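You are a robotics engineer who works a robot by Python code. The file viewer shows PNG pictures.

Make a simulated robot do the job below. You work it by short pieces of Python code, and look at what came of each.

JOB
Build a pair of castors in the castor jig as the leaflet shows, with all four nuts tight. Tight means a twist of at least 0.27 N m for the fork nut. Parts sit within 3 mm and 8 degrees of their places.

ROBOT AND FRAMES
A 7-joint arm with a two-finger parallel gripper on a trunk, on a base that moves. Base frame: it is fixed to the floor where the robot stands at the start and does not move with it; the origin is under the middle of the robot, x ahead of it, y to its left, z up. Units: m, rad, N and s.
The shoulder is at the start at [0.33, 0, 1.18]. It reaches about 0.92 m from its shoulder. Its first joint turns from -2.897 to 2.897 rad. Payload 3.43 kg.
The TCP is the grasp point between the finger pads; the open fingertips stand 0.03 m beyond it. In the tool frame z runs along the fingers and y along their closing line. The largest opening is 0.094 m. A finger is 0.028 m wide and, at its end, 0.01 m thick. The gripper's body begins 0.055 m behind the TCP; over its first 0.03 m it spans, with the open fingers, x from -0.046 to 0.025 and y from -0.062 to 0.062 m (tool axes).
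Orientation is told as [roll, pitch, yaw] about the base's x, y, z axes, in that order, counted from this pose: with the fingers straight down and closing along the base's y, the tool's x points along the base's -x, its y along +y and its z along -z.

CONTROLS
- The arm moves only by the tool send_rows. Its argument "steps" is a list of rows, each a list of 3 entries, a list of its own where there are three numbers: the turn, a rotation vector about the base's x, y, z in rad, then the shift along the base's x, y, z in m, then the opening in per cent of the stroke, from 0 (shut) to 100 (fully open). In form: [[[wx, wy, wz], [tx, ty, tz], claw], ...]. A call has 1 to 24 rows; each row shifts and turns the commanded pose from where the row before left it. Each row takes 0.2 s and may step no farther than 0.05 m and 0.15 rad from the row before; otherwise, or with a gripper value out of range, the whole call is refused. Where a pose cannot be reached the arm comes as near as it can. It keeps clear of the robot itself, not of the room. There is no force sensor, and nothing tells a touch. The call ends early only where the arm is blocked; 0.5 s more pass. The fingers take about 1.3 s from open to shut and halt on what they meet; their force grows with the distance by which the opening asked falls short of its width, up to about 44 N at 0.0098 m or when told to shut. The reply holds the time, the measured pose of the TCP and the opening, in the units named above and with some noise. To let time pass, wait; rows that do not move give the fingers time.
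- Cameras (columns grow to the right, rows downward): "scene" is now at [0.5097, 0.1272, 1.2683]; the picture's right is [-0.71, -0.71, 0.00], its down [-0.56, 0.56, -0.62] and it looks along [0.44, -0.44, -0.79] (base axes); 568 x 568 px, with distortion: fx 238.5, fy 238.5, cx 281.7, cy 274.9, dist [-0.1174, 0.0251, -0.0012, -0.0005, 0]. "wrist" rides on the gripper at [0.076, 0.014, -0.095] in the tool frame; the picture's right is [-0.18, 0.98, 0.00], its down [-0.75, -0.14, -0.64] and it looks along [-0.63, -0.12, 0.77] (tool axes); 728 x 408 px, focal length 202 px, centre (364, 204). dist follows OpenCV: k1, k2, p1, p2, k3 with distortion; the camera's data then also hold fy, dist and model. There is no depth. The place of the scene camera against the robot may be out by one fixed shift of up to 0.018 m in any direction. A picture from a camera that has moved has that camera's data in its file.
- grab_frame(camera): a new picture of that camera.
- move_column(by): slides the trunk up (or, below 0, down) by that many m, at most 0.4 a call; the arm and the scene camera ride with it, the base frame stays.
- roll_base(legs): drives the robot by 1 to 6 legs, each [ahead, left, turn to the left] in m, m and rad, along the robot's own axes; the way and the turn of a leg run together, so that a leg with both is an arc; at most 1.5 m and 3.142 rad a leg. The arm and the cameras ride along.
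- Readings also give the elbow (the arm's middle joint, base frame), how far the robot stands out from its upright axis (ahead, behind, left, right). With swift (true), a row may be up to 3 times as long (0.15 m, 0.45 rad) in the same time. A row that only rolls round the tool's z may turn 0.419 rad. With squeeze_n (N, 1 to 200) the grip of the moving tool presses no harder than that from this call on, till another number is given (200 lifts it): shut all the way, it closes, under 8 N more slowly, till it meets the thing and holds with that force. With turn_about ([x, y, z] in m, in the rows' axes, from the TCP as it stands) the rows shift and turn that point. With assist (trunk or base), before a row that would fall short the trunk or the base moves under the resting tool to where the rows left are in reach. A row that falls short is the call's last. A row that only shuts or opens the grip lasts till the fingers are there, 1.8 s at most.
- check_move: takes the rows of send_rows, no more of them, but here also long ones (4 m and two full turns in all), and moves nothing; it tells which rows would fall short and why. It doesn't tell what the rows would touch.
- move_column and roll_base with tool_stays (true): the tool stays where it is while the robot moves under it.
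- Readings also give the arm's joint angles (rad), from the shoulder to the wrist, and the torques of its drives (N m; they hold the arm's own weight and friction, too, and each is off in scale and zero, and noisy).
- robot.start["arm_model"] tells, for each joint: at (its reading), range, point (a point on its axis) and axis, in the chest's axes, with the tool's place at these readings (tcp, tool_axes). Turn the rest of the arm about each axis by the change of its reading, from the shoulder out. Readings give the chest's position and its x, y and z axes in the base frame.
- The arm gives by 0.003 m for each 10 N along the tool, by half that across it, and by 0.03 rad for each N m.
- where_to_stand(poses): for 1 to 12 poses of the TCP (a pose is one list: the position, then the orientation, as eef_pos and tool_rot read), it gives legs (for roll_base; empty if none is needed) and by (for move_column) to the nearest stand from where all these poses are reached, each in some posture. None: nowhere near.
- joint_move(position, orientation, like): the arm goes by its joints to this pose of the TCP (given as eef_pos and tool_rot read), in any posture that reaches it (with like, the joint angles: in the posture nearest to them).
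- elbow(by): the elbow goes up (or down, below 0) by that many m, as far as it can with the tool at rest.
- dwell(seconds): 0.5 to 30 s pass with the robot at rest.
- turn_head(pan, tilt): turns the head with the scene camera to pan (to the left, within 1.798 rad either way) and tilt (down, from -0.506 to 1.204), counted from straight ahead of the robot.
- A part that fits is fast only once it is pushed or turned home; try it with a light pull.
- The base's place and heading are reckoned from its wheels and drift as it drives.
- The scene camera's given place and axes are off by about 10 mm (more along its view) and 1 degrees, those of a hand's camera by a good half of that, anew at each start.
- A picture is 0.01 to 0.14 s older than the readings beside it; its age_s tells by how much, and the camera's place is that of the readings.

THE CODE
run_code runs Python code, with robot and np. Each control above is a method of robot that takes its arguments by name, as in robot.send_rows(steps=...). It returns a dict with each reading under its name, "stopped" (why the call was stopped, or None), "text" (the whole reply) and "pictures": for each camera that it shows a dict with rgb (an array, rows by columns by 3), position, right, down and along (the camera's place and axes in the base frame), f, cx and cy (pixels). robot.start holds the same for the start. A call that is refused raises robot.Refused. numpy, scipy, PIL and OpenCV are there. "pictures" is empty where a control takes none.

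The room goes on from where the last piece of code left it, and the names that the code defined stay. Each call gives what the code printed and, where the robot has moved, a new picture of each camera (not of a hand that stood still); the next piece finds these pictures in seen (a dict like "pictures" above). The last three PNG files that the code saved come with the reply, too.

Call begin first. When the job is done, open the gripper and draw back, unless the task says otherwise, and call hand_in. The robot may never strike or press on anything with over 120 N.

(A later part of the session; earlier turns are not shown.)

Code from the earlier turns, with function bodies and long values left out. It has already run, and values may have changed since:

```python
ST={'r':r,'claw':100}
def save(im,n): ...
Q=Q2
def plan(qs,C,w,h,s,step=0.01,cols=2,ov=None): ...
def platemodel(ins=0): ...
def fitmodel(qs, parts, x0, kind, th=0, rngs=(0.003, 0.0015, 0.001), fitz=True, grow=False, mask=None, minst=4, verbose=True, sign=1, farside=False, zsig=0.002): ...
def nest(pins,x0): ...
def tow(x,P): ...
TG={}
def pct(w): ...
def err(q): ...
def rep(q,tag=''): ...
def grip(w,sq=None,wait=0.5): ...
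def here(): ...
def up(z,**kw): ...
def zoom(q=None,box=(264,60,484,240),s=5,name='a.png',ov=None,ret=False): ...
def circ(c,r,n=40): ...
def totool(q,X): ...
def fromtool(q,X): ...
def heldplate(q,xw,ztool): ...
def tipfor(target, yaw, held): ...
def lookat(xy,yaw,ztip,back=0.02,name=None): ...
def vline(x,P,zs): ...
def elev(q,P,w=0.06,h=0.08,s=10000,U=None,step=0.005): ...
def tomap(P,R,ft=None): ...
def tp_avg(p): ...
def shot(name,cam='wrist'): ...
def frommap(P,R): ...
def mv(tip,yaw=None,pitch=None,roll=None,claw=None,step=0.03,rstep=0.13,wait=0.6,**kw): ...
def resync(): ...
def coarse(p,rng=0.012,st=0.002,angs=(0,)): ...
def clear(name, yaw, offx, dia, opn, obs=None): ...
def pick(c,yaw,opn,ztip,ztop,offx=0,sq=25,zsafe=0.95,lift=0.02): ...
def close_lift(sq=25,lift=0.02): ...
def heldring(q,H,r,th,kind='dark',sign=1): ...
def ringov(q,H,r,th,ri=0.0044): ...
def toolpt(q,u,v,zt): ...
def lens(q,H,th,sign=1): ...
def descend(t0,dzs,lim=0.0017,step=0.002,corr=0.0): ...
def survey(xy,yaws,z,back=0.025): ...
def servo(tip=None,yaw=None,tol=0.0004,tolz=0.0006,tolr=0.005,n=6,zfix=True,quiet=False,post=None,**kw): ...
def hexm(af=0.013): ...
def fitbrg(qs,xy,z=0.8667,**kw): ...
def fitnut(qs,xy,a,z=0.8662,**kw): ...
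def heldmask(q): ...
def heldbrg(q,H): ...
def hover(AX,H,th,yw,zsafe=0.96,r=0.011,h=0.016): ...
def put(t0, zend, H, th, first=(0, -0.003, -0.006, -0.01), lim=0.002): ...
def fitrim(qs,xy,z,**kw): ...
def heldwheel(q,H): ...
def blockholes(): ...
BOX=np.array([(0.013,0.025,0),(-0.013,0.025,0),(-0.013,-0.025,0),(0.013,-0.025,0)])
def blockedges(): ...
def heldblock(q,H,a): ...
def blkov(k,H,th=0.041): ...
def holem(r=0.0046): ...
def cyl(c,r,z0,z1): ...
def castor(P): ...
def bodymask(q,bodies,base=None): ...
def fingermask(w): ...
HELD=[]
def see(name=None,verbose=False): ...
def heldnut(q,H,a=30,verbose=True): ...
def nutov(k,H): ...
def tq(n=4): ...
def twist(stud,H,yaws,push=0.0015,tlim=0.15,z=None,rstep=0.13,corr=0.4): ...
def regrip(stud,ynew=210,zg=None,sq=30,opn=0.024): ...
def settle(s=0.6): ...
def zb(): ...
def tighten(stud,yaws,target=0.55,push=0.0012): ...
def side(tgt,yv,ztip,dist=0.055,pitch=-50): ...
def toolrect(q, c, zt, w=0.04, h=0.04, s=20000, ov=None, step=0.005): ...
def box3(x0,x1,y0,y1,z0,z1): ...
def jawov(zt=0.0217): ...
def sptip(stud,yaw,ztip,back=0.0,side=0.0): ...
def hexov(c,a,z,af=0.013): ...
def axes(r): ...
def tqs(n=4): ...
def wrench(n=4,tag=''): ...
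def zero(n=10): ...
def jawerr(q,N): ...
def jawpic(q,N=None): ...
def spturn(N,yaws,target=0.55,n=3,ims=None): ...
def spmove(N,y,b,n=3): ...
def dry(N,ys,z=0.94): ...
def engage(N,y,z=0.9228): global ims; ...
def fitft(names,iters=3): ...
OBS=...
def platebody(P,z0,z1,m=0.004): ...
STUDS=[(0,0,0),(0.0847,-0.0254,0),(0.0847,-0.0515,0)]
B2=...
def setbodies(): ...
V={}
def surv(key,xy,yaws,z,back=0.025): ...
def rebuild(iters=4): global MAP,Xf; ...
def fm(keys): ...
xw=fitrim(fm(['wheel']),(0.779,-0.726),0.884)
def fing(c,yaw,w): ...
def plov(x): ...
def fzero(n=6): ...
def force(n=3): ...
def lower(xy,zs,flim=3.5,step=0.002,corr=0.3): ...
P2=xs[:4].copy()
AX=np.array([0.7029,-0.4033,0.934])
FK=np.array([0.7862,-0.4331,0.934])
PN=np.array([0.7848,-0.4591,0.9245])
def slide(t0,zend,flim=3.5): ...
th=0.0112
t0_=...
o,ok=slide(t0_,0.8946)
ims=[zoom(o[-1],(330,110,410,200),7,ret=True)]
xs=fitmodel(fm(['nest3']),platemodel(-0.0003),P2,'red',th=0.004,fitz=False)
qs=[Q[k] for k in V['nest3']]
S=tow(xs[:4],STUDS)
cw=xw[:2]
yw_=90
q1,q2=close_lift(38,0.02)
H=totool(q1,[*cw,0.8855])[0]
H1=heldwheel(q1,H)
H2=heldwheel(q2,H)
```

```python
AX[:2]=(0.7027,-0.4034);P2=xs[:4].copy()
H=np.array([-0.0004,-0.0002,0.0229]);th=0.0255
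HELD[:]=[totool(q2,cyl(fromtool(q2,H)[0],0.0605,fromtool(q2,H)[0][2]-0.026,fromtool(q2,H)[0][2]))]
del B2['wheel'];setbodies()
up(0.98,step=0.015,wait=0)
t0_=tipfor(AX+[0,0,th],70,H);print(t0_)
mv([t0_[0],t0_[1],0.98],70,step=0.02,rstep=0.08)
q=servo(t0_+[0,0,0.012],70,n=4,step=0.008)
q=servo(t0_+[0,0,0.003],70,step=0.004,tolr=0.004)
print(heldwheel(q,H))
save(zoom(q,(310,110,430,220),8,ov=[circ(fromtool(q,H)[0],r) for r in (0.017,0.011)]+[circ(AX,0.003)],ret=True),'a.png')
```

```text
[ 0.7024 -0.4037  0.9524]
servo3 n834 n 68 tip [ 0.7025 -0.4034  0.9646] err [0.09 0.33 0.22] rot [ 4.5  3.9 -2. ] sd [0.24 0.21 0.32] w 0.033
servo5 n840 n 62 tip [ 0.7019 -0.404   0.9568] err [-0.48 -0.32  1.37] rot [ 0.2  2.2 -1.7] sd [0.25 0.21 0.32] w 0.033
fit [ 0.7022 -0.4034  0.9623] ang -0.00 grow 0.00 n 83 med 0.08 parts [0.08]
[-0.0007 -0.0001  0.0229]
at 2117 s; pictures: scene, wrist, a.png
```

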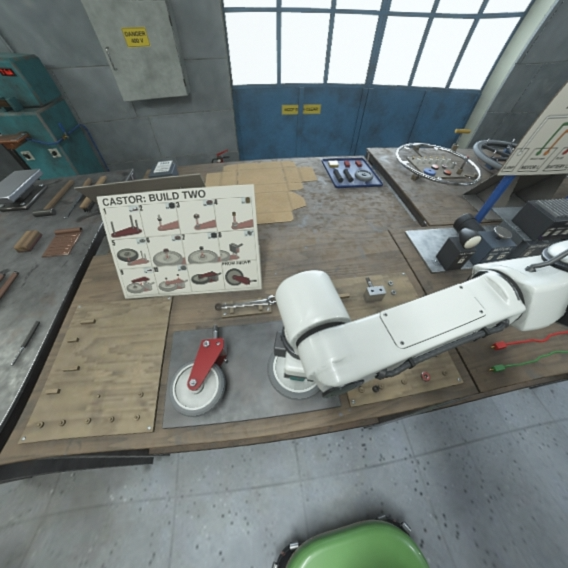

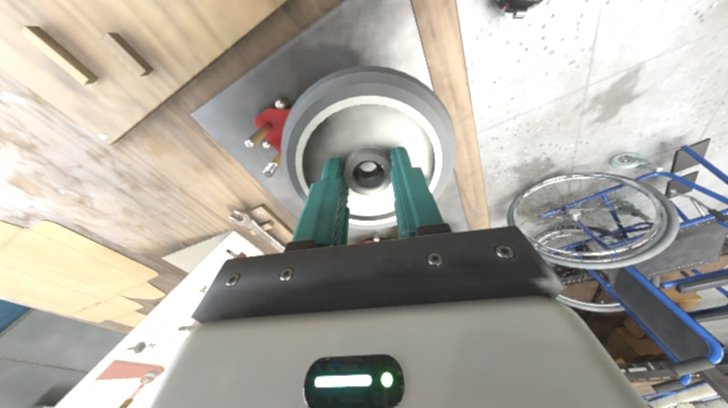

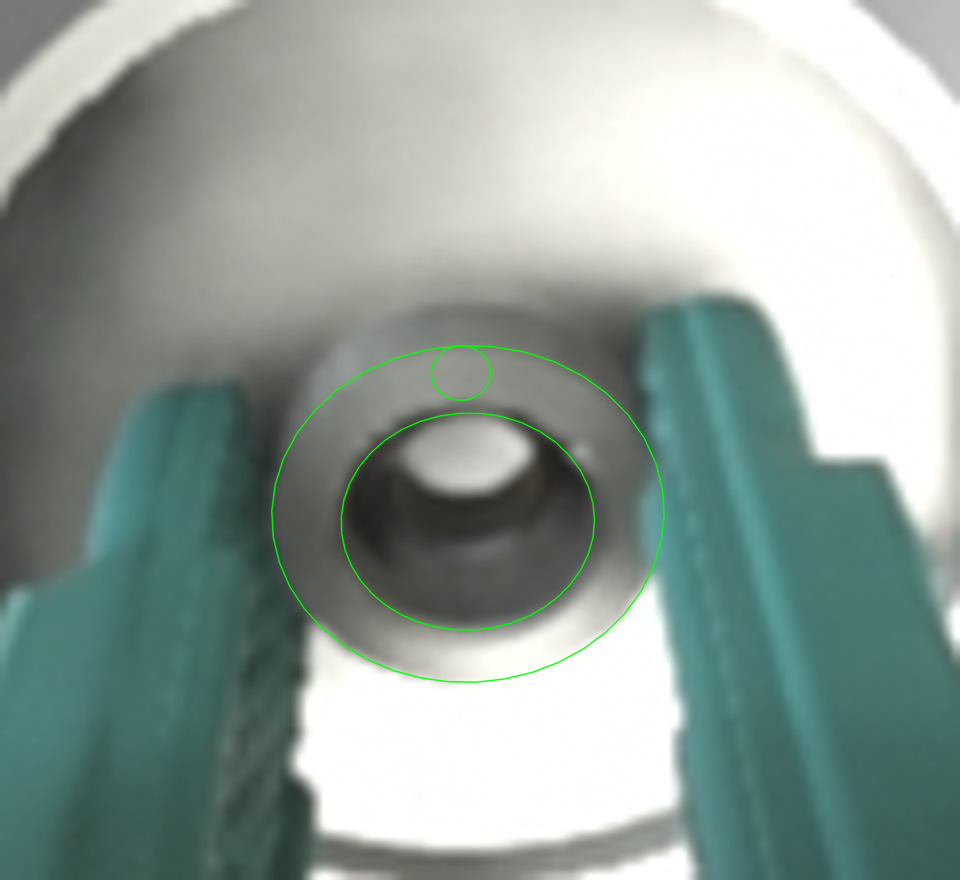

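```python
fzero(5)
o=lower(t0_,[0.950,0.945,0.940,0.932,0.924,0.918],step=0.003,corr=0.5)
if len(o)==6:
    q=servo([t0_[0],t0_[1],0.9175],70,tolr=0.006,tol=0.0003,n=5);fzero(5)
    o=lower(t0_,[0.915,0.913,0.9115,0.910,0.9085,0.907,0.9055,0.904,0.903,0.902],step=0.002,corr=0.4,flim=4.5)
q=ST['q'];print(heldwheel(q,H))
save(zoom(q,(310,110,430,220),8,ov=[circ(fromtool(q,H)[0],r) for r in (0.017,0.011)]+[circ(AX,0.003)],ret=True),'a.png')
```

```text
z 0.9500 tip 0.9505 err [ 0.3 -0.3  0.5] rot [ 0.3  2.1 -2.4] F [ 0.6  0.2 -1.3] n 67
z 0.9450 tip 0.9459 err [-0.6 -0.1  0.9] rot [ 0.5  1.9 -2.1] F [-0.1 -0.1  0.4] n 67
z 0.9400 tip 0.9405 err [-0.1  1.   0.5] rot [-0.1  2.  -2.5] F [-0.2 -0.   0.5] n 67
z 0.9320 tip 0.9323 err [ 0.7 -0.1  0.3] rot [ 0.7  2.1 -1.9] F [ 0.2  0.2 -0.2] n 64
z 0.9240 tip 0.9242 err [0.8 0.2 0.2] rot [ 0.4  1.9 -2.1] F [ 0.3  0.4 -1.7] n 66
z 0.9180 tip 0.9188 err [-0.2  0.6  0.8] rot [ 0.3  2.  -2.7] F [-0.4  0.3  0.4] n 63
servo4 n851 n 62 tip [ 0.7026 -0.4043  0.9178] err [ 0.27 -0.62  0.33] rot [ 0.1  1.6 -2. ] sd [0.21 0.21 0.22] w 0.033
z 0.9150 tip 0.9159 err [-0.9 -0.2  0.9] rot [-0.6  2.7 -2.7] F [ 0.   0.1 -0.5] n 58
z 0.9130 tip 0.9137 err [-0.4 -0.5  0.7] rot [ 0.4  2.1 -2. ] F [-0.6 -0.2  0.9] n 59
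z 0.9115 tip 0.9125 err [-0.1 -0.4  1. ] rot [ 0.5  1.7 -1.8] F [-0.2 -0.2  0.5] n 58
z 0.9100 tip 0.9107 err [ 0.1 -0.2  0.7] rot [ 0.3  2.1 -2.1] F [-0.5 -0.1  1.2] n 58
z 0.9085 tip 0.9088 err [0.4 0.5 0.3] rot [ 0.3  2.  -2. ] F [-0.3  0.2  0.7] n 61
z 0.9070 tip 0.9078 err [ 0.4 -0.2  0.8] rot [-0.1  1.8 -2.3] F [-0.3  0.3  0.5] n 59
z 0.9055 tip 0.9059 err [ 0.5 -0.3  0.4] rot [ 0.4  1.9 -2.3] F [-0.4 -0.   0.7] n 58
z 0.9040 tip 0.9051 err [ 0.6 -0.1  1.1] rot [-0.2  2.1 -2.9] F [-0.1  0.2  0.2] n 61
z 0.9030 tip 0.9040 err [0. 0. 1.] rot [ 0.2  2.  -2.6] F [-0.2 -0.   1.2] n 54
z 0.9020 tip 0.9028 err [-0.6  0.1  0.8] rot [ 0.5  1.5 -2.2] F [-0.3 -0.  -0.5] n 56
fit [ 0.7022 -0.4031  0.9083] ang -0.00 grow 0.00 n 86 med 0.09 parts [0.08]
[-0.0007 -0.0001  0.0229]
at 2154 s; pictures: scene, wrist, a.png
```

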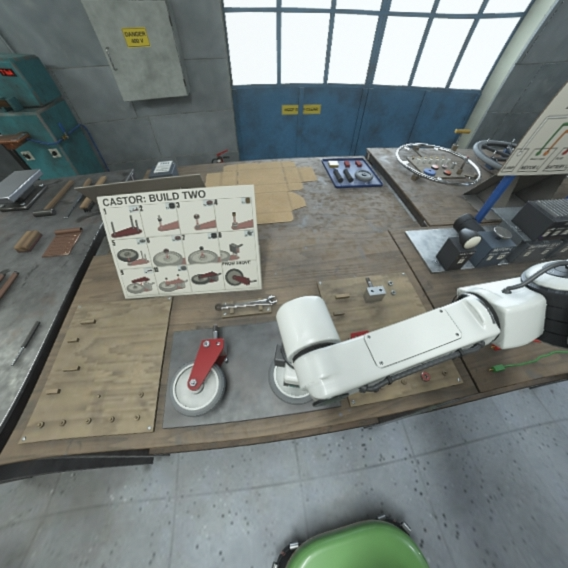

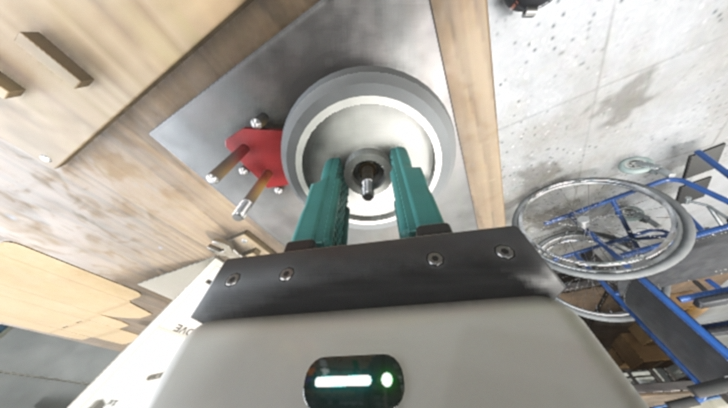

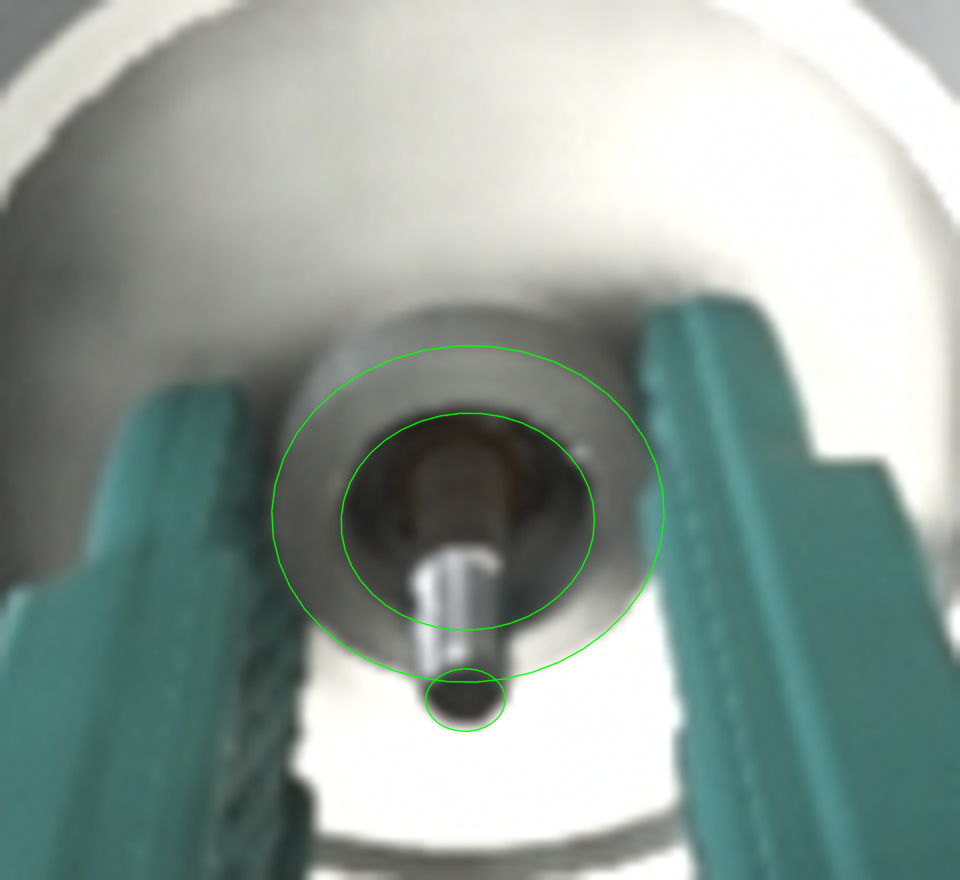

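```python
o=lower(t0_,[0.9012,0.9004,0.8996],step=0.001,corr=0.0,flim=4.0)
z=ST['q']['tip'][2]
if ST['q']['tip'][2]-TG['tip'][2]>0.0013:
    mv([t0_[0],t0_[1],z-0.001],step=0.001);grip(0.046);HELD[:]=[]
    B2['nest']+=[cyl(AX,0.0615,0.884,0.911)];setbodies();up(0.955,step=0.01,wait=0)
    V['w2']=[q['name'] for q in survey(AX,[70,10,-50],0.955,back=0.04)]
    xw2=fitrim(fm(['w2']),AX[:2],0.9085)
    save(plan([Q[k] for k in V['w2']],[*AX[:2],0.910],0.05,0.05,10000,0.005,cols=3,ov=[circ(AX,0.011),circ(AX,0.017)]),'a.png')
```

```text
z 0.9012 tip 0.9027 err [-0.5  0.1  1.5] rot [ 0.5  2.  -2.1] F [ 0.5 -0.  -3. ] n 56
z 0.9004 tip 0.9028 err [-0.5  0.   2.4] rot [ 0.6  1.8 -2.2] F [ 0.5  0.1 -3.8] n 56
z 0.8996 tip 0.9027 err [-0.4  0.1  3.1] rot [ 0.5  1.9 -2.1] F [ 1.   0.3 -5. ] n 55
CONTACT
grip 0.046
 n865 n 77 tip [ 0.7167 -0.3661  0.9566] err [ 0.31 -0.28  1.57] rot [ 0.8  3.6 -2. ] sd [0.15 0.18 0.15] w 0.046
 n866 n 44 tip [ 0.7422 -0.3965  0.9548] err [ 0.13 -0.02 -0.22] rot [-0.9 -2.2  2.2] sd [0.16 0.2  0.15] w 0.046
 n867 n 53 tip [ 0.7288 -0.4344  0.9568] err [ 0.41 -0.37  1.83] rot [2.5 0.5 2.6] sd [0.14 0.15 0.16] w 0.046
fit [ 0.7022 -0.4032  0.9091] ang -0.00 grow -0.23 n 261 med 0.09 parts [0.01]
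at 2170 s; pictures: scene, wrist, a.png
```

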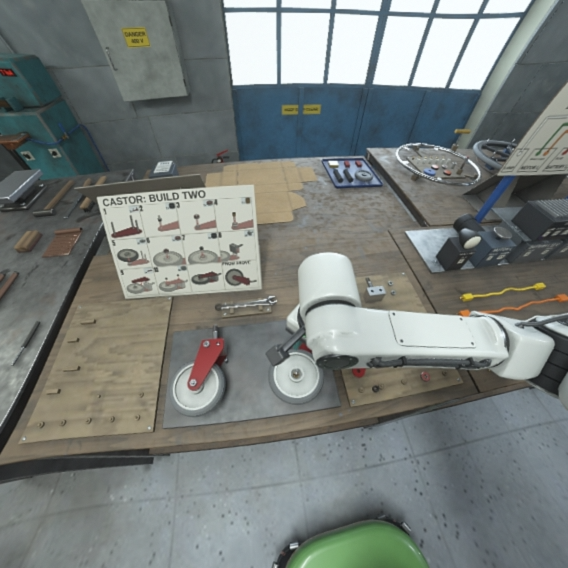

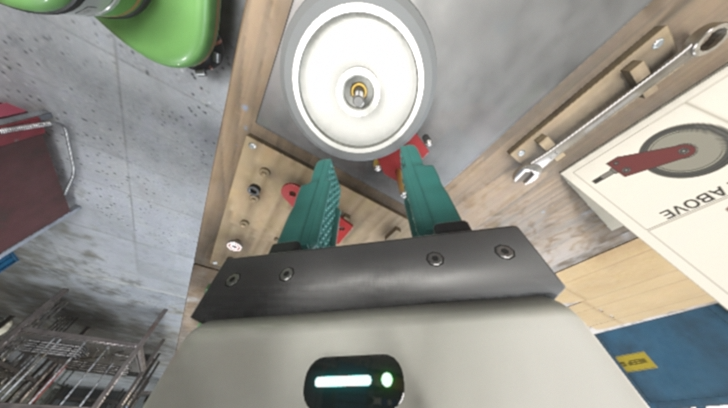

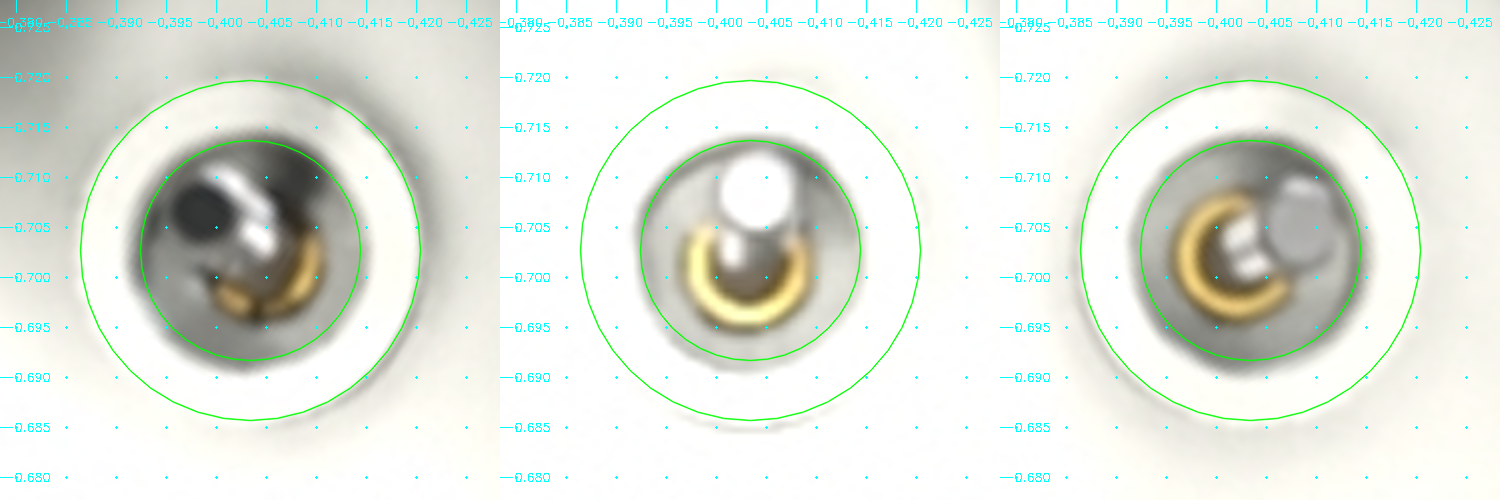

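```python
del OBS['wh']
q0=pick(OBS['b2'],10,0.034,0.8665,0.8712)
q1,q2=close_lift(25)
th=0.007;H=totool(q1,[*OBS['b2'][:2],0.8711])[0];print(H)
H1=heldbrg(q2,np.r_[H[0],-0.0003,H[2]]);print(H1)
save(np.hstack([zoom(k,(330,110,410,200),8,ov=ringov(k,H1,0.011,th),ret=True) for k in (q1,q2)]),'b.png')
if abs(H1[1]+0.0003)<0.0005 and abs(H1[0]-H[0])<0.001 and 0.020<ST['r']['gripper_width']<0.0225:
    H=H1.copy();H[1]=(H[1]-0.0003)/2;t0_=hover(AX,H,th,-10)
```

```text
servo2 n870 n 16 tip [ 0.6341 -0.7142  0.8915] err [-0.42 -0.03  0.29] rot [3.8 5.8 4.9] sd [0.16 0.25 0.24] w 0.0337
servo1 n872 n 10 tip [ 0.6345 -0.7146  0.8755] err [ 0.02 -0.4   0.33] rot [ 2.1 -3.1 -3.6] sd [0.19 0.27 0.25] w 0.0337
servo0 n873 n 6 tip [ 0.6343 -0.7148  0.8661] err [-0.19 -0.62 -0.42] rot [ 1.9 -2.8 -3.4] sd [0.24 0.31 0.36] w 0.0337
grip 0.021
shut n874 n 11 tip [ 0.6347 -0.7151  0.8665] err [ 0.18 -0.87  0.01] rot [ 2.  -2.5 -3.3] sd [0.22 0.26 0.3 ] w 0.021
lifted n875 n 17 tip [ 0.635  -0.7138  0.8857] err [ 0.5   0.38 -0.77] rot [ 2.  -1.6 -3.8] sd [0.16 0.23 0.24] w 0.021
[0.     0.0009 0.0254]
fit [ 0.6356 -0.7141  0.8903] ang -0.00 grow -0.00 n 75 med 0.19 parts [0.07, -0.28]
[-0.0005 -0.0003  0.0254]
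servo3 n879 n 75 tip [ 0.7018 -0.4031  0.9527] err [-0.44 -0.08  0.28] rot [-2.7 -0.1  3.6] sd [0.14 0.17 0.12] w 0.021
servo1 n881 n 73 tip [ 0.7025 -0.4029  0.9391] err [ 0.27  0.11 -0.31] rot [-3.   0.1  3.3] sd [0.13 0.17 0.12] w 0.021
at 2196 s; pictures: scene, wrist, b.png, a.png
```

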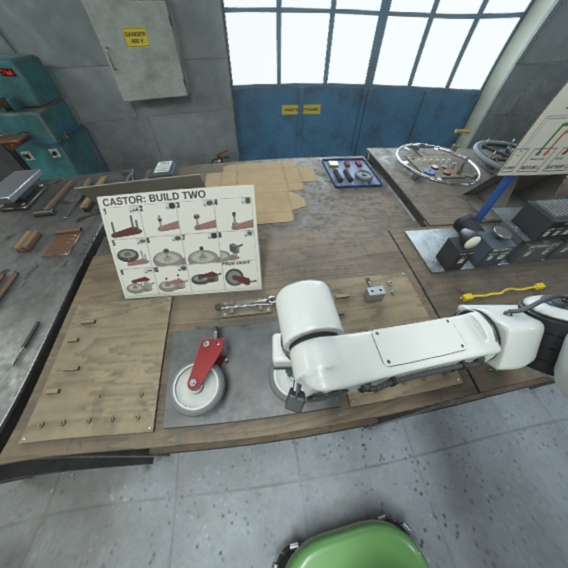

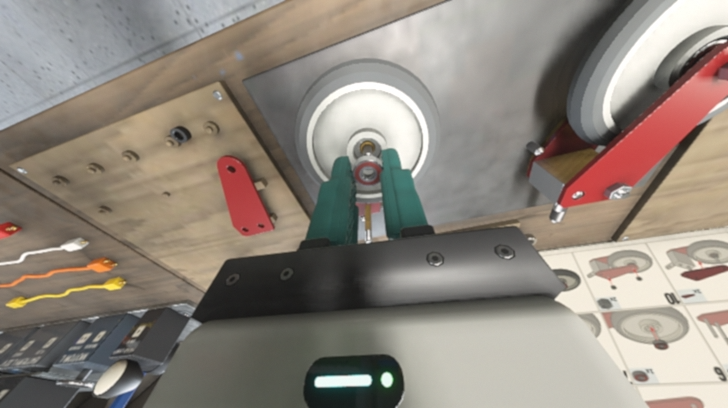

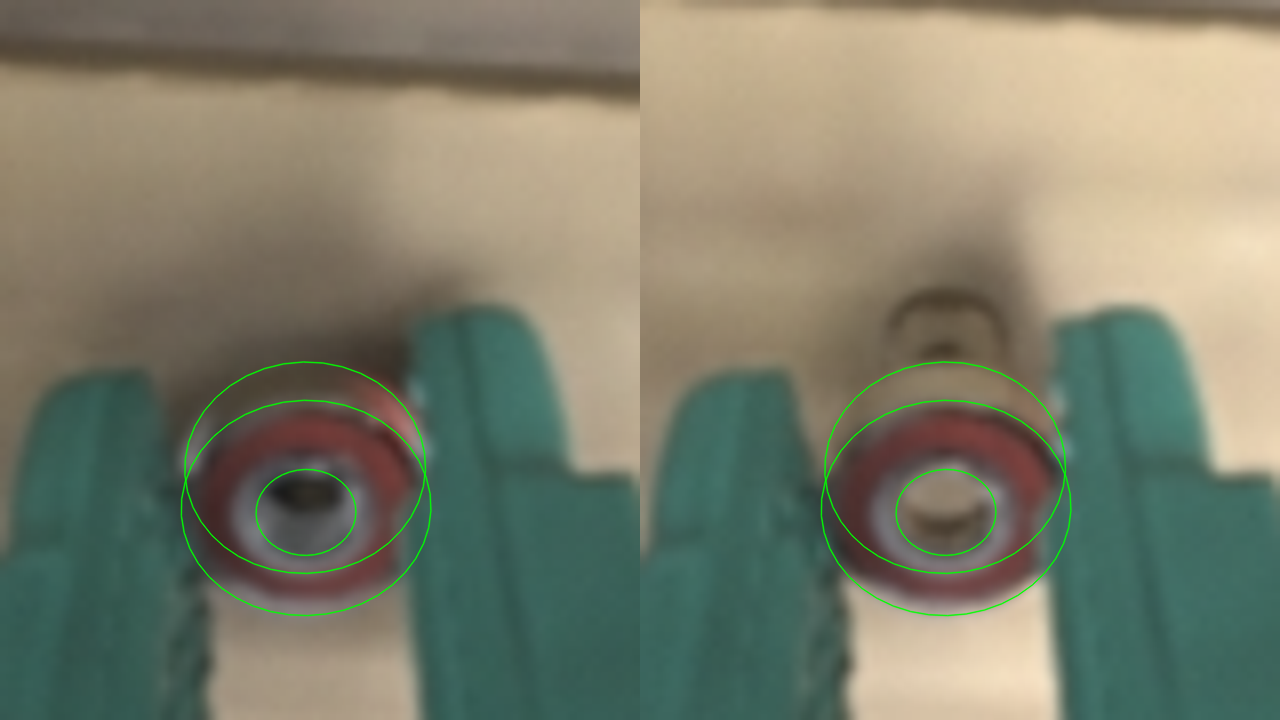

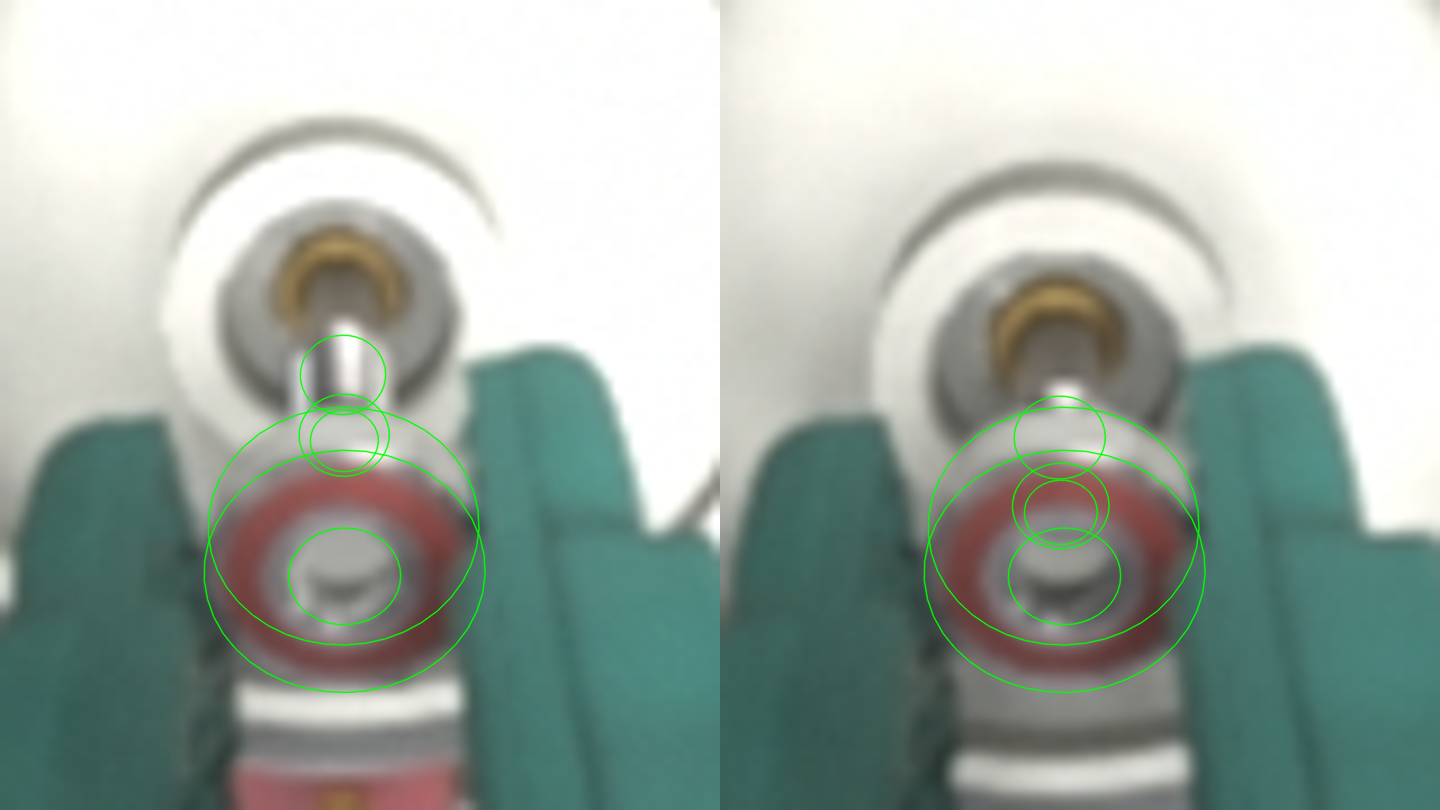

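```python
o,ok=slide(t0_,0.9135);print(ok)
if ok: o=lower(t0_,[0.9122,0.9112,0.9106],step=0.001,corr=0.3)
ims=[zoom(o[-1],(330,110,410,200),7,ret=True)]
if ok and o[-1]['tip'][2]<0.9116:
    grip(0.030);q=see();ims.append(zoom(q,(330,110,410,200),7,ret=True));up(0.918,step=0.004);q=see();ims.append(zoom(q,(330,110,410,200),7,ret=True,ov=[circ([*AX[:2],0.910],0.011)]))
save(np.hstack(ims),'a.png')
```

```text
z 0.9369 tip 0.9362 err [ 0.4 -0.6 -0.7] rot [-2.3 -0.5  3.7] F [-0.5 -0.1  1.4] n 75
z 0.9354 tip 0.9348 err [ 0.7 -0.4 -0.6] rot [-2.6  0.4  3.5] F [-0.2 -0.   0.3] n 73
z 0.9334 tip 0.9326 err [-0.   0.  -0.8] rot [-3.2  0.1  3.3] F [-0.5  0.   1.2] n 71
z 0.9304 tip 0.9301 err [ 0.4 -0.  -0.3] rot [-3.3  0.9  3.1] F [0.  0.1 0.3] n 71
z 0.9264 tip 0.9262 err [ 0.1 -0.1 -0.2] rot [-2.6  0.6  3.3] F [-0.3  0.1  0.7] n 72
z 0.9210 tip 0.9212 err [0.  0.2 0.2] rot [-3.7 -0.2  2.9] F [-1.8  0.3  0. ] n 68
z 0.9155 tip 0.9161 err [-0.3 -0.   0.6] rot [-3.2 -1.4  3.2] F [-3.   1.2 -0.2] n 68
z 0.9135 tip 0.9139 err [-0.2 -0.3  0.4] rot [-2.2 -1.6  3.6] F [-2.8  0.9 -1.4] n 66
True
z 0.9122 tip 0.9123 err [ 0.  -0.   0.1] rot [-2.9  0.   3. ] F [-1.4  0.3  1.8] n 65
z 0.9112 tip 0.9111 err [ 0.4 -0.8 -0.1] rot [-0.7  0.6 -5.5] F [-0.2 -0.8  0.5] n 66
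z 0.9106 tip 0.9107 err [-0.1 -0.5  0.1] rot [-1.2 -0.8 -5.3] F [-1.8 -0.6  0.9] n 65
grip 0.03
at 2220 s; pictures: scene, wrist, a.png
```

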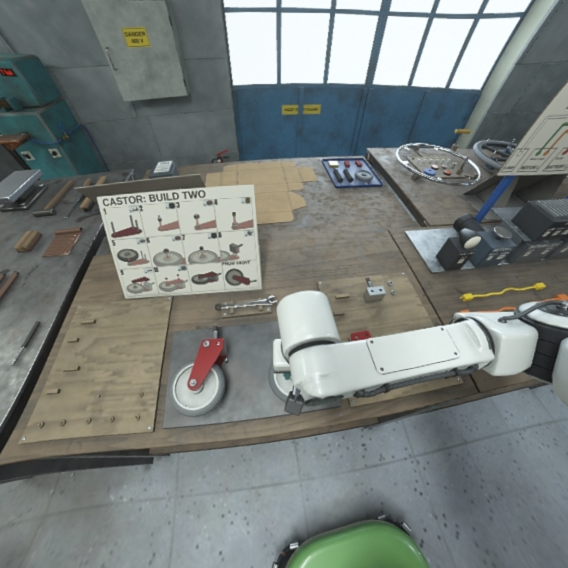

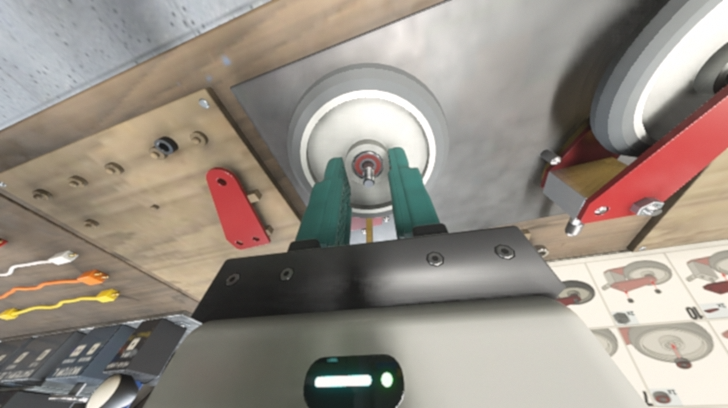

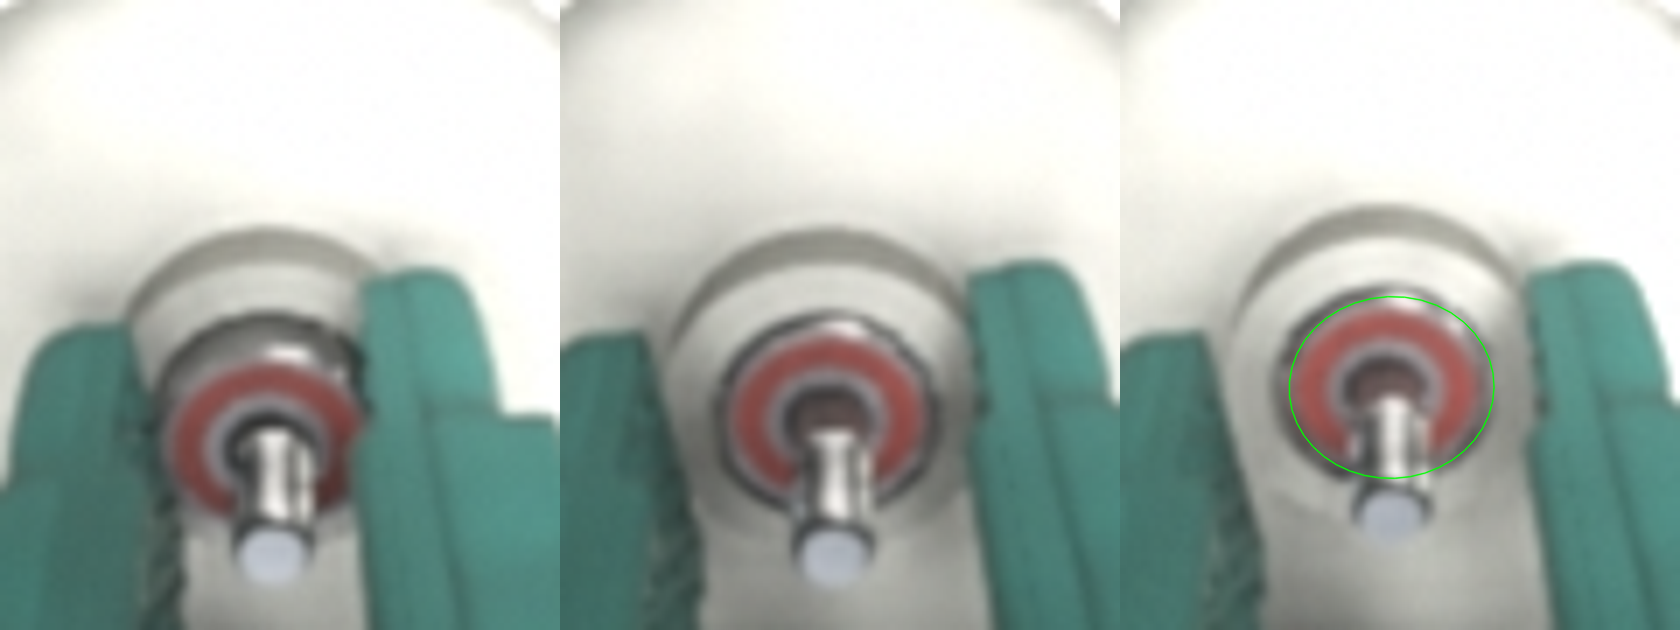

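```python
grip(0.0135);t=np.array([AX[0],AX[1],0.915]);q=servo(t,-10,n=3,tolr=0.007,step=0.002);fzero(4)
o=lower(t,[0.912,0.910,0.908,0.9065],flim=12,corr=0)
up(0.918,step=0.003);grip(0.027);up(0.955,step=0.01,wait=0)
V['w3']=[q['name'] for q in survey((0.725,-0.415),[-50,10,70,130],0.955,back=0.03)]
xb=fitbrg(fm(['w3']),AX[:2],0.9097)
qs=[Q[k] for k in V['w3']]
save(np.vstack([plan(qs,[*AX[:2],0.910],0.036,0.036,10000,0.005,cols=4,ov=[circ(AX,0.011),circ(AX,0.017)])]+[plan(qs,c,0.036,0.02,10000,0.005,cols=4,ov=[circ(c,0.003)]) for c in (AX,FK,PN)]),'a.png')
```

```text
grip 0.0139
servo2 n897 n 70 tip [ 0.7028 -0.4041  0.9149] err [ 0.09 -0.69 -0.1 ] rot [-1.1  1.3  2.8] sd [0.12 0.16 0.11] w 0.0139
z 0.9120 tip 0.9119 err [-0.4 -0.1 -0.1] rot [-1.3  1.   2.8] F [ 0.1 -0.3 -0.2] n 66
z 0.9100 tip 0.9102 err [-0.1 -0.1  0.2] rot [-1.2  0.7  2.8] F [-0.9 -0.4 -0. ] n 66
z 0.9080 tip 0.9101 err [-0.4 -0.   2.1] rot [-1.8 -3.2  3. ] F [-0.6  0.3 -6.9] n 66
z 0.9065 tip 0.9102 err [-0.2 -0.1  3.7] rot [-0.2  0.6  3.4] F [  1.9   0.9 -13.2] n 66
CONTACT
grip 0.0266
 n902 n 77 tip [ 0.7449 -0.4379  0.9549] err [ 0.57  0.1  -0.11] rot [ 1.4 -1.7 -3. ] sd [0.11 0.15 0.12] w 0.0266
 n903 n 47 tip [ 0.7546 -0.4097  0.955 ] err [ 0.05  0.05 -0.03] rot [-0.6 -3.2 -3.4] sd [0.14 0.19 0.14] w 0.0266
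 n904 n 93 tip [ 0.735  -0.3867  0.9546] err [-0.3   0.13 -0.4 ] rot [-1.9  0.4 -0.6] sd [0.12 0.17 0.13] w 0.0266
 n905 n 51 tip [ 0.705  -0.3929  0.9551] err [-0.74 -0.92  0.06] rot [-0.  -2.  -0.8] sd [0.18 0.24 0.33] w 0.0266
fit [ 0.7025 -0.4035  0.9106] ang -0.00 grow -0.42 n 259 med 0.12 parts [0.09, -0.12]
at 2249 s; pictures: scene, wrist, a.png
```

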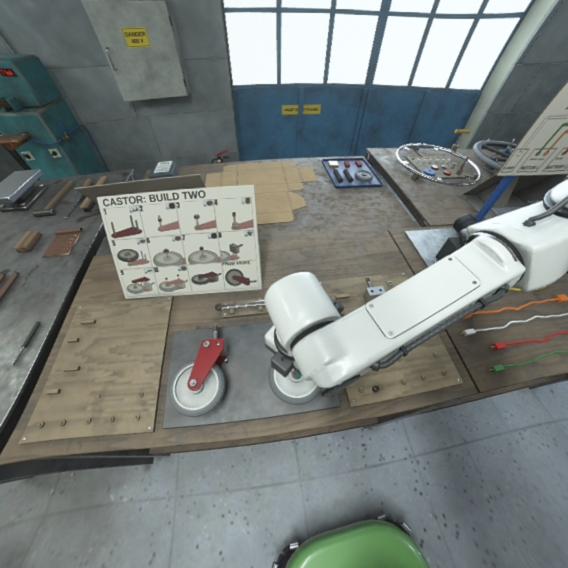

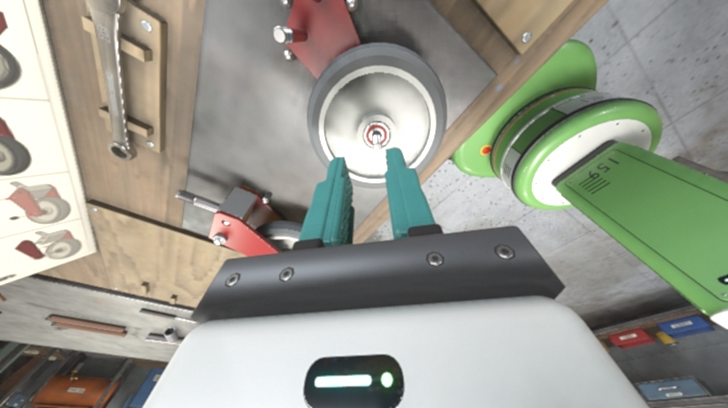

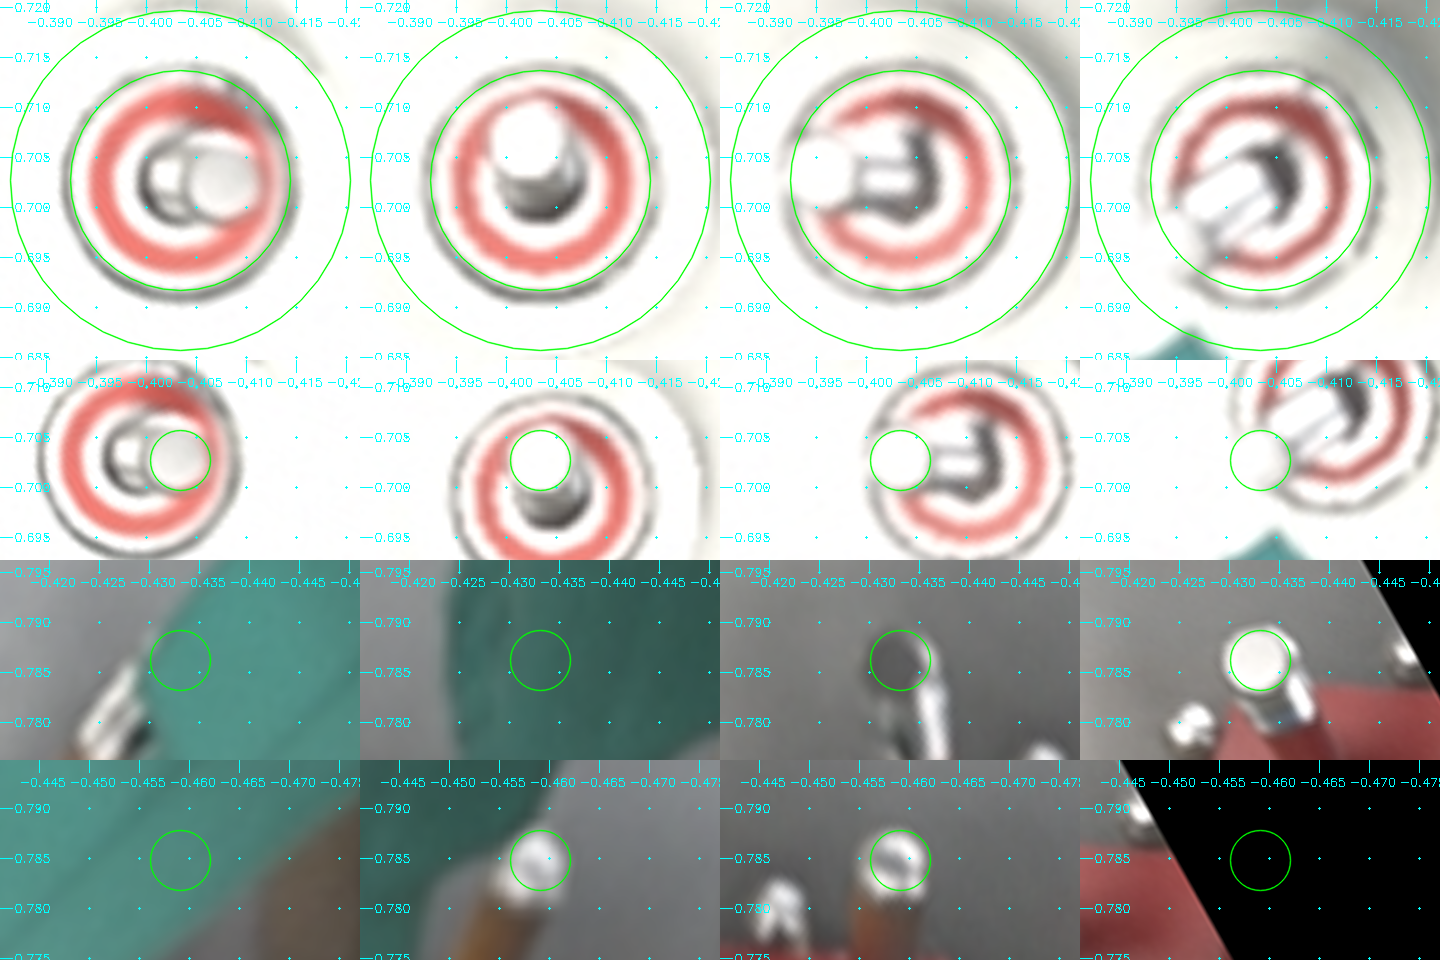

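```python
del OBS['b2']
for y,ox in ((100,0),(100,0.004),(100,0.006),(95,0.006),(105,0.006),(100,0.007)): print(y,ox,clear('sp1',y,ox,0.0138,0.026))
q0=pick(OBS['sp1'],100,0.026,0.8615,0.8678,offx=0.006)
q1,q2=close_lift(25)
th=0.0078;H=totool(q1,[*OBS['sp1'][:2],0.8678])[0];print(H)
H1=heldring(q2,np.r_[H[0],-0.0003,H[2]],0.0072,th);print(H1)
save(np.hstack([zoom(k,(330,110,410,200),8,ov=ringov(k,H1,0.0072,th),ret=True) for k in (q1,q2)]),'b.png')
if abs(H1[1]+0.0003)<0.0005 and abs(H1[0]-H[0])<0.001 and 0.0128<ST['r']['gripper_width']<0.0148:
    H=H1.copy();H[1]=(H[1]-0.0003)/2;t0_=hover(AX,H,th,-10,r=0.0072)
```

```text
100 0 (0.0007, 'g2')
100 0.004 (0.0028, 'g2')
100 0.006 (0.0042, 'g2')
95 0.006 (0.0036, 'g2')
105 0.006 (0.0033, 'g2')
100 0.007 (0.0042, 'g1')
servo2 n908 n 32 tip [ 0.6381 -0.5765  0.888 ] err [-0.42  0.51  0.22] rot [-0.8 -1.2 -2.2] sd [0.15 0.26 0.21] w 0.0266
servo3 n912 n 16 tip [ 0.6388 -0.5767  0.8719] err [0.28 0.29 0.06] rot [-0.5 -1.3 -2. ] sd [0.16 0.32 0.22] w 0.0266
servo1 n914 n 11 tip [ 0.6383 -0.5769  0.8613] err [-0.24  0.1  -0.23] rot [-0.4 -0.  -0.9] sd [0.19 0.36 0.42] w 0.0266
grip 0.013
shut n915 n 12 tip [ 0.6389 -0.577   0.8613] err [ 0.35  0.02 -0.18] rot [ 0.3  0.4 -1.5] sd [0.18 0.31 0.41] w 0.013
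lifted n916 n 21 tip [ 0.6386 -0.5765  0.881 ] err [ 0.03  0.45 -0.53] rot [ 0.3  0.2 -1.1] sd [0.14 0.25 0.21] w 0.013
[0.006  0.0003 0.0235]
fit [ 0.6397 -0.5824  0.8874] ang 0.00 grow -0.00 n 27 med 0.03 parts [-0.03]
[ 0.0059 -0.0001  0.0235]
servo1 n918 n 79 tip [ 0.7082 -0.4043  0.9512] err [-0.37 -0.12 -0.12] rot [-3.2  1.2  4.5] sd [0.14 0.17 0.12] w 0.013
servo5 n924 n 79 tip [ 0.7088 -0.4039  0.9382] err [ 0.22  0.37 -0.16] rot [-2.7  2.2 -4.1] sd [0.13 0.16 0.11] w 0.013
at 2280 s; pictures: scene, wrist, b.png, a.png
```

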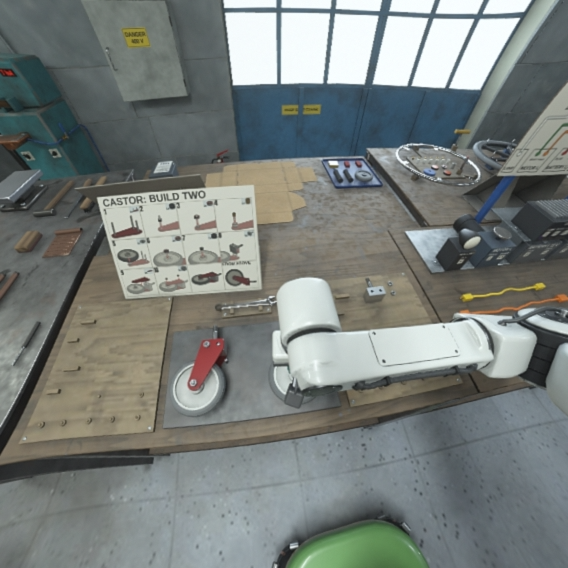

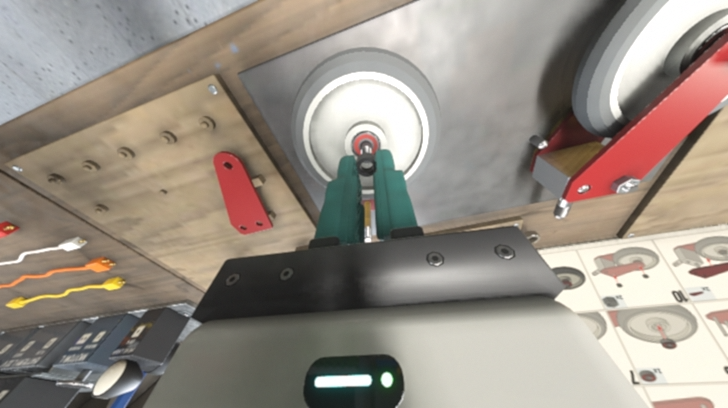

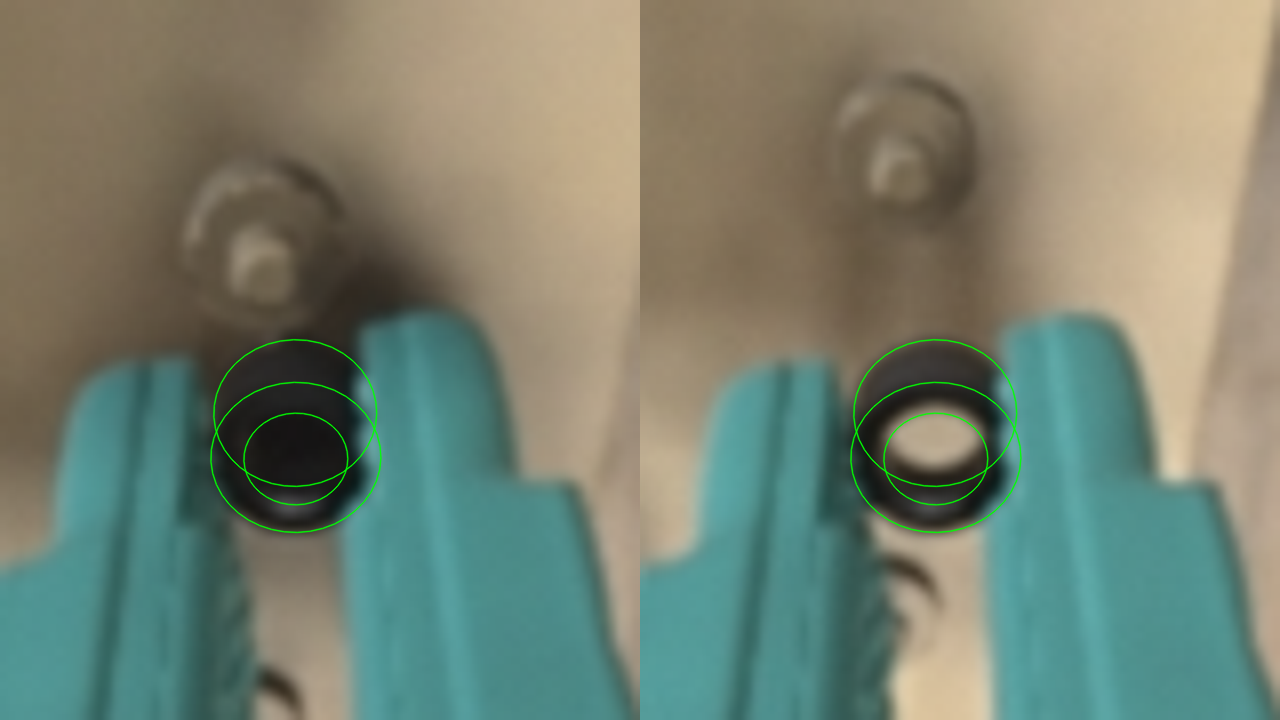

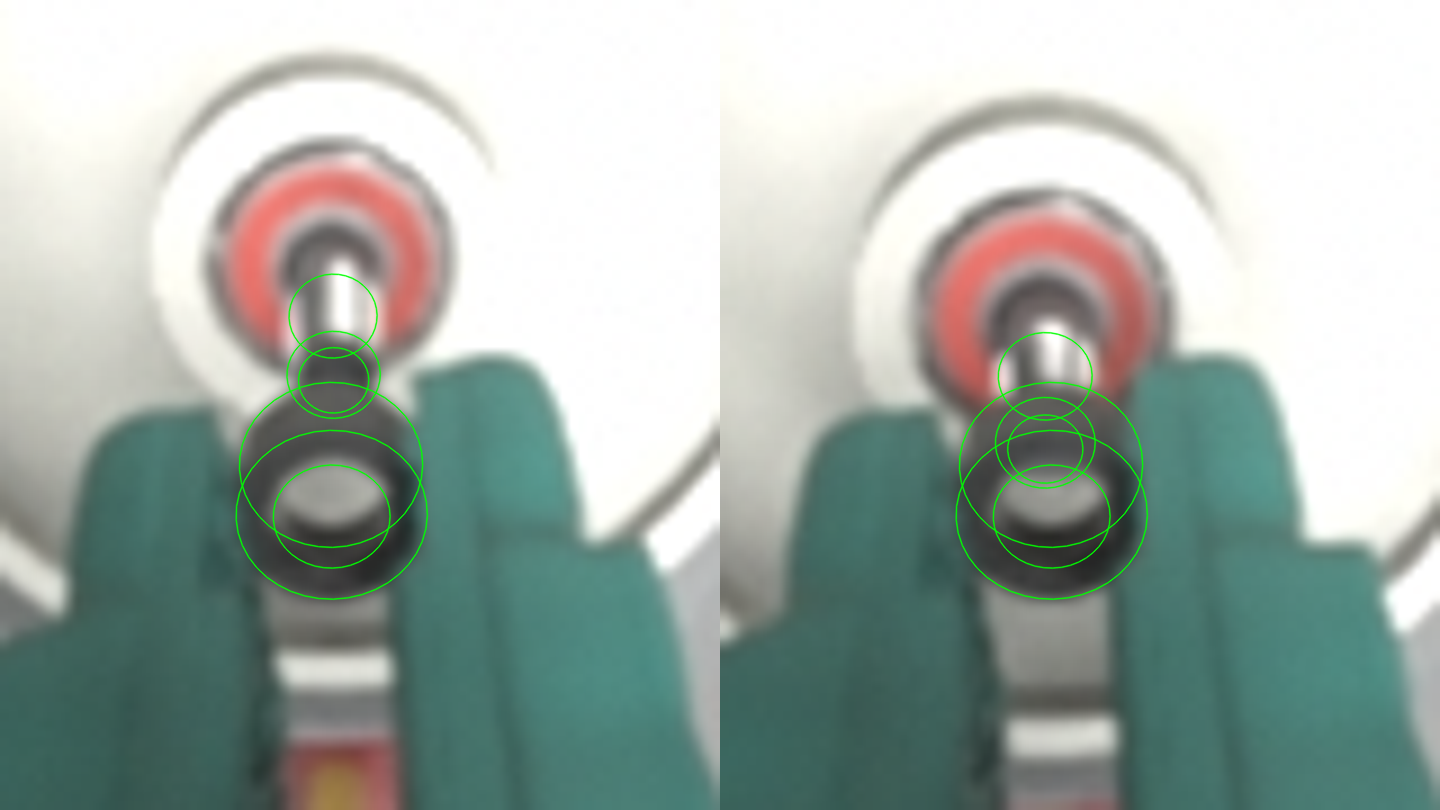

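```python
o,ok=slide(t0_,0.9118);print(ok)
ims=[zoom(o[-1],(330,110,410,200),7,ret=True)]
if ok:
    grip(0.024);q=see();ims.append(zoom(q,(330,110,410,200),7,ret=True));up(0.955,step=0.012);q=see();ims.append(zoom(q,(330,80,410,170),7,ret=True))
save(np.hstack(ims),'a.png')
print(BOX)
xk=fitmodel(fm(['block']),blockholes(),[0.882,-0.681,0.901,np.radians(-3)],'lum',grow=True,rngs=(0.003,0.0015,0.001))
save(plan([Q[k] for k in V['block']],[0.895,-0.681,0.901],0.07,0.09,5300,0.01,cols=4,ov=[tow(xk[:4],BOX[:4])]+[circ(np.ravel(tow(xk[:4],[0,s*0.013,0])),0.0044) for s in (-1,1)]),'b.png')
```

```text
z 0.9358 tip 0.9363 err [0.5 0.4 0.4] rot [-2.8  2.1 -4.1] F [ 0.4 -0.1 -0.5] n 77
z 0.9343 tip 0.9343 err [-0.1  0.4  0. ] rot [-2.4  2.5 -3.9] F [ 0.2  0.1 -0.5] n 80
z 0.9323 tip 0.9323 err [ 0.2 -0.4 -0. ] rot [-2.   2.4 -3.9] F [ 0.1 -0.  -0.2] n 75
z 0.9293 tip 0.9298 err [ 0.5 -0.3  0.5] rot [-2.2  2.8 -4. ] F [ 0.4 -0.4 -0.6] n 77
z 0.9253 tip 0.9250 err [-0.3  0.1 -0.3] rot [-2.7  3.1 -4.1] F [ 0.  -0.1  0.5] n 71
z 0.9196 tip 0.9197 err [-0.   0.   0.2] rot [-2.8  2.3 -4.3] F [ 0.1 -0.  -0. ] n 71
z 0.9138 tip 0.9141 err [-0.4  0.3  0.3] rot [-2.9  2.8 -4.2] F [-0.5 -0.   1.6] n 70
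z 0.9118 tip 0.9122 err [-0.4 -0.3  0.4] rot [-2.5  2.1 -3.8] F [-0.6  0.   0.8] n 68
True
grip 0.024
[[ 0.013  0.025  0.   ]
 [-0.013  0.025  0.   ]
 [-0.013 -0.025  0.   ]
 [ 0.013 -0.025  0.   ]]
fit [ 0.8804 -0.6803  0.9013] ang -3.75 grow 0.18 n 288 med 0.10 parts [-0.01, 0.01]
at 2299 s; pictures: scene, wrist, a.png, b.png
```

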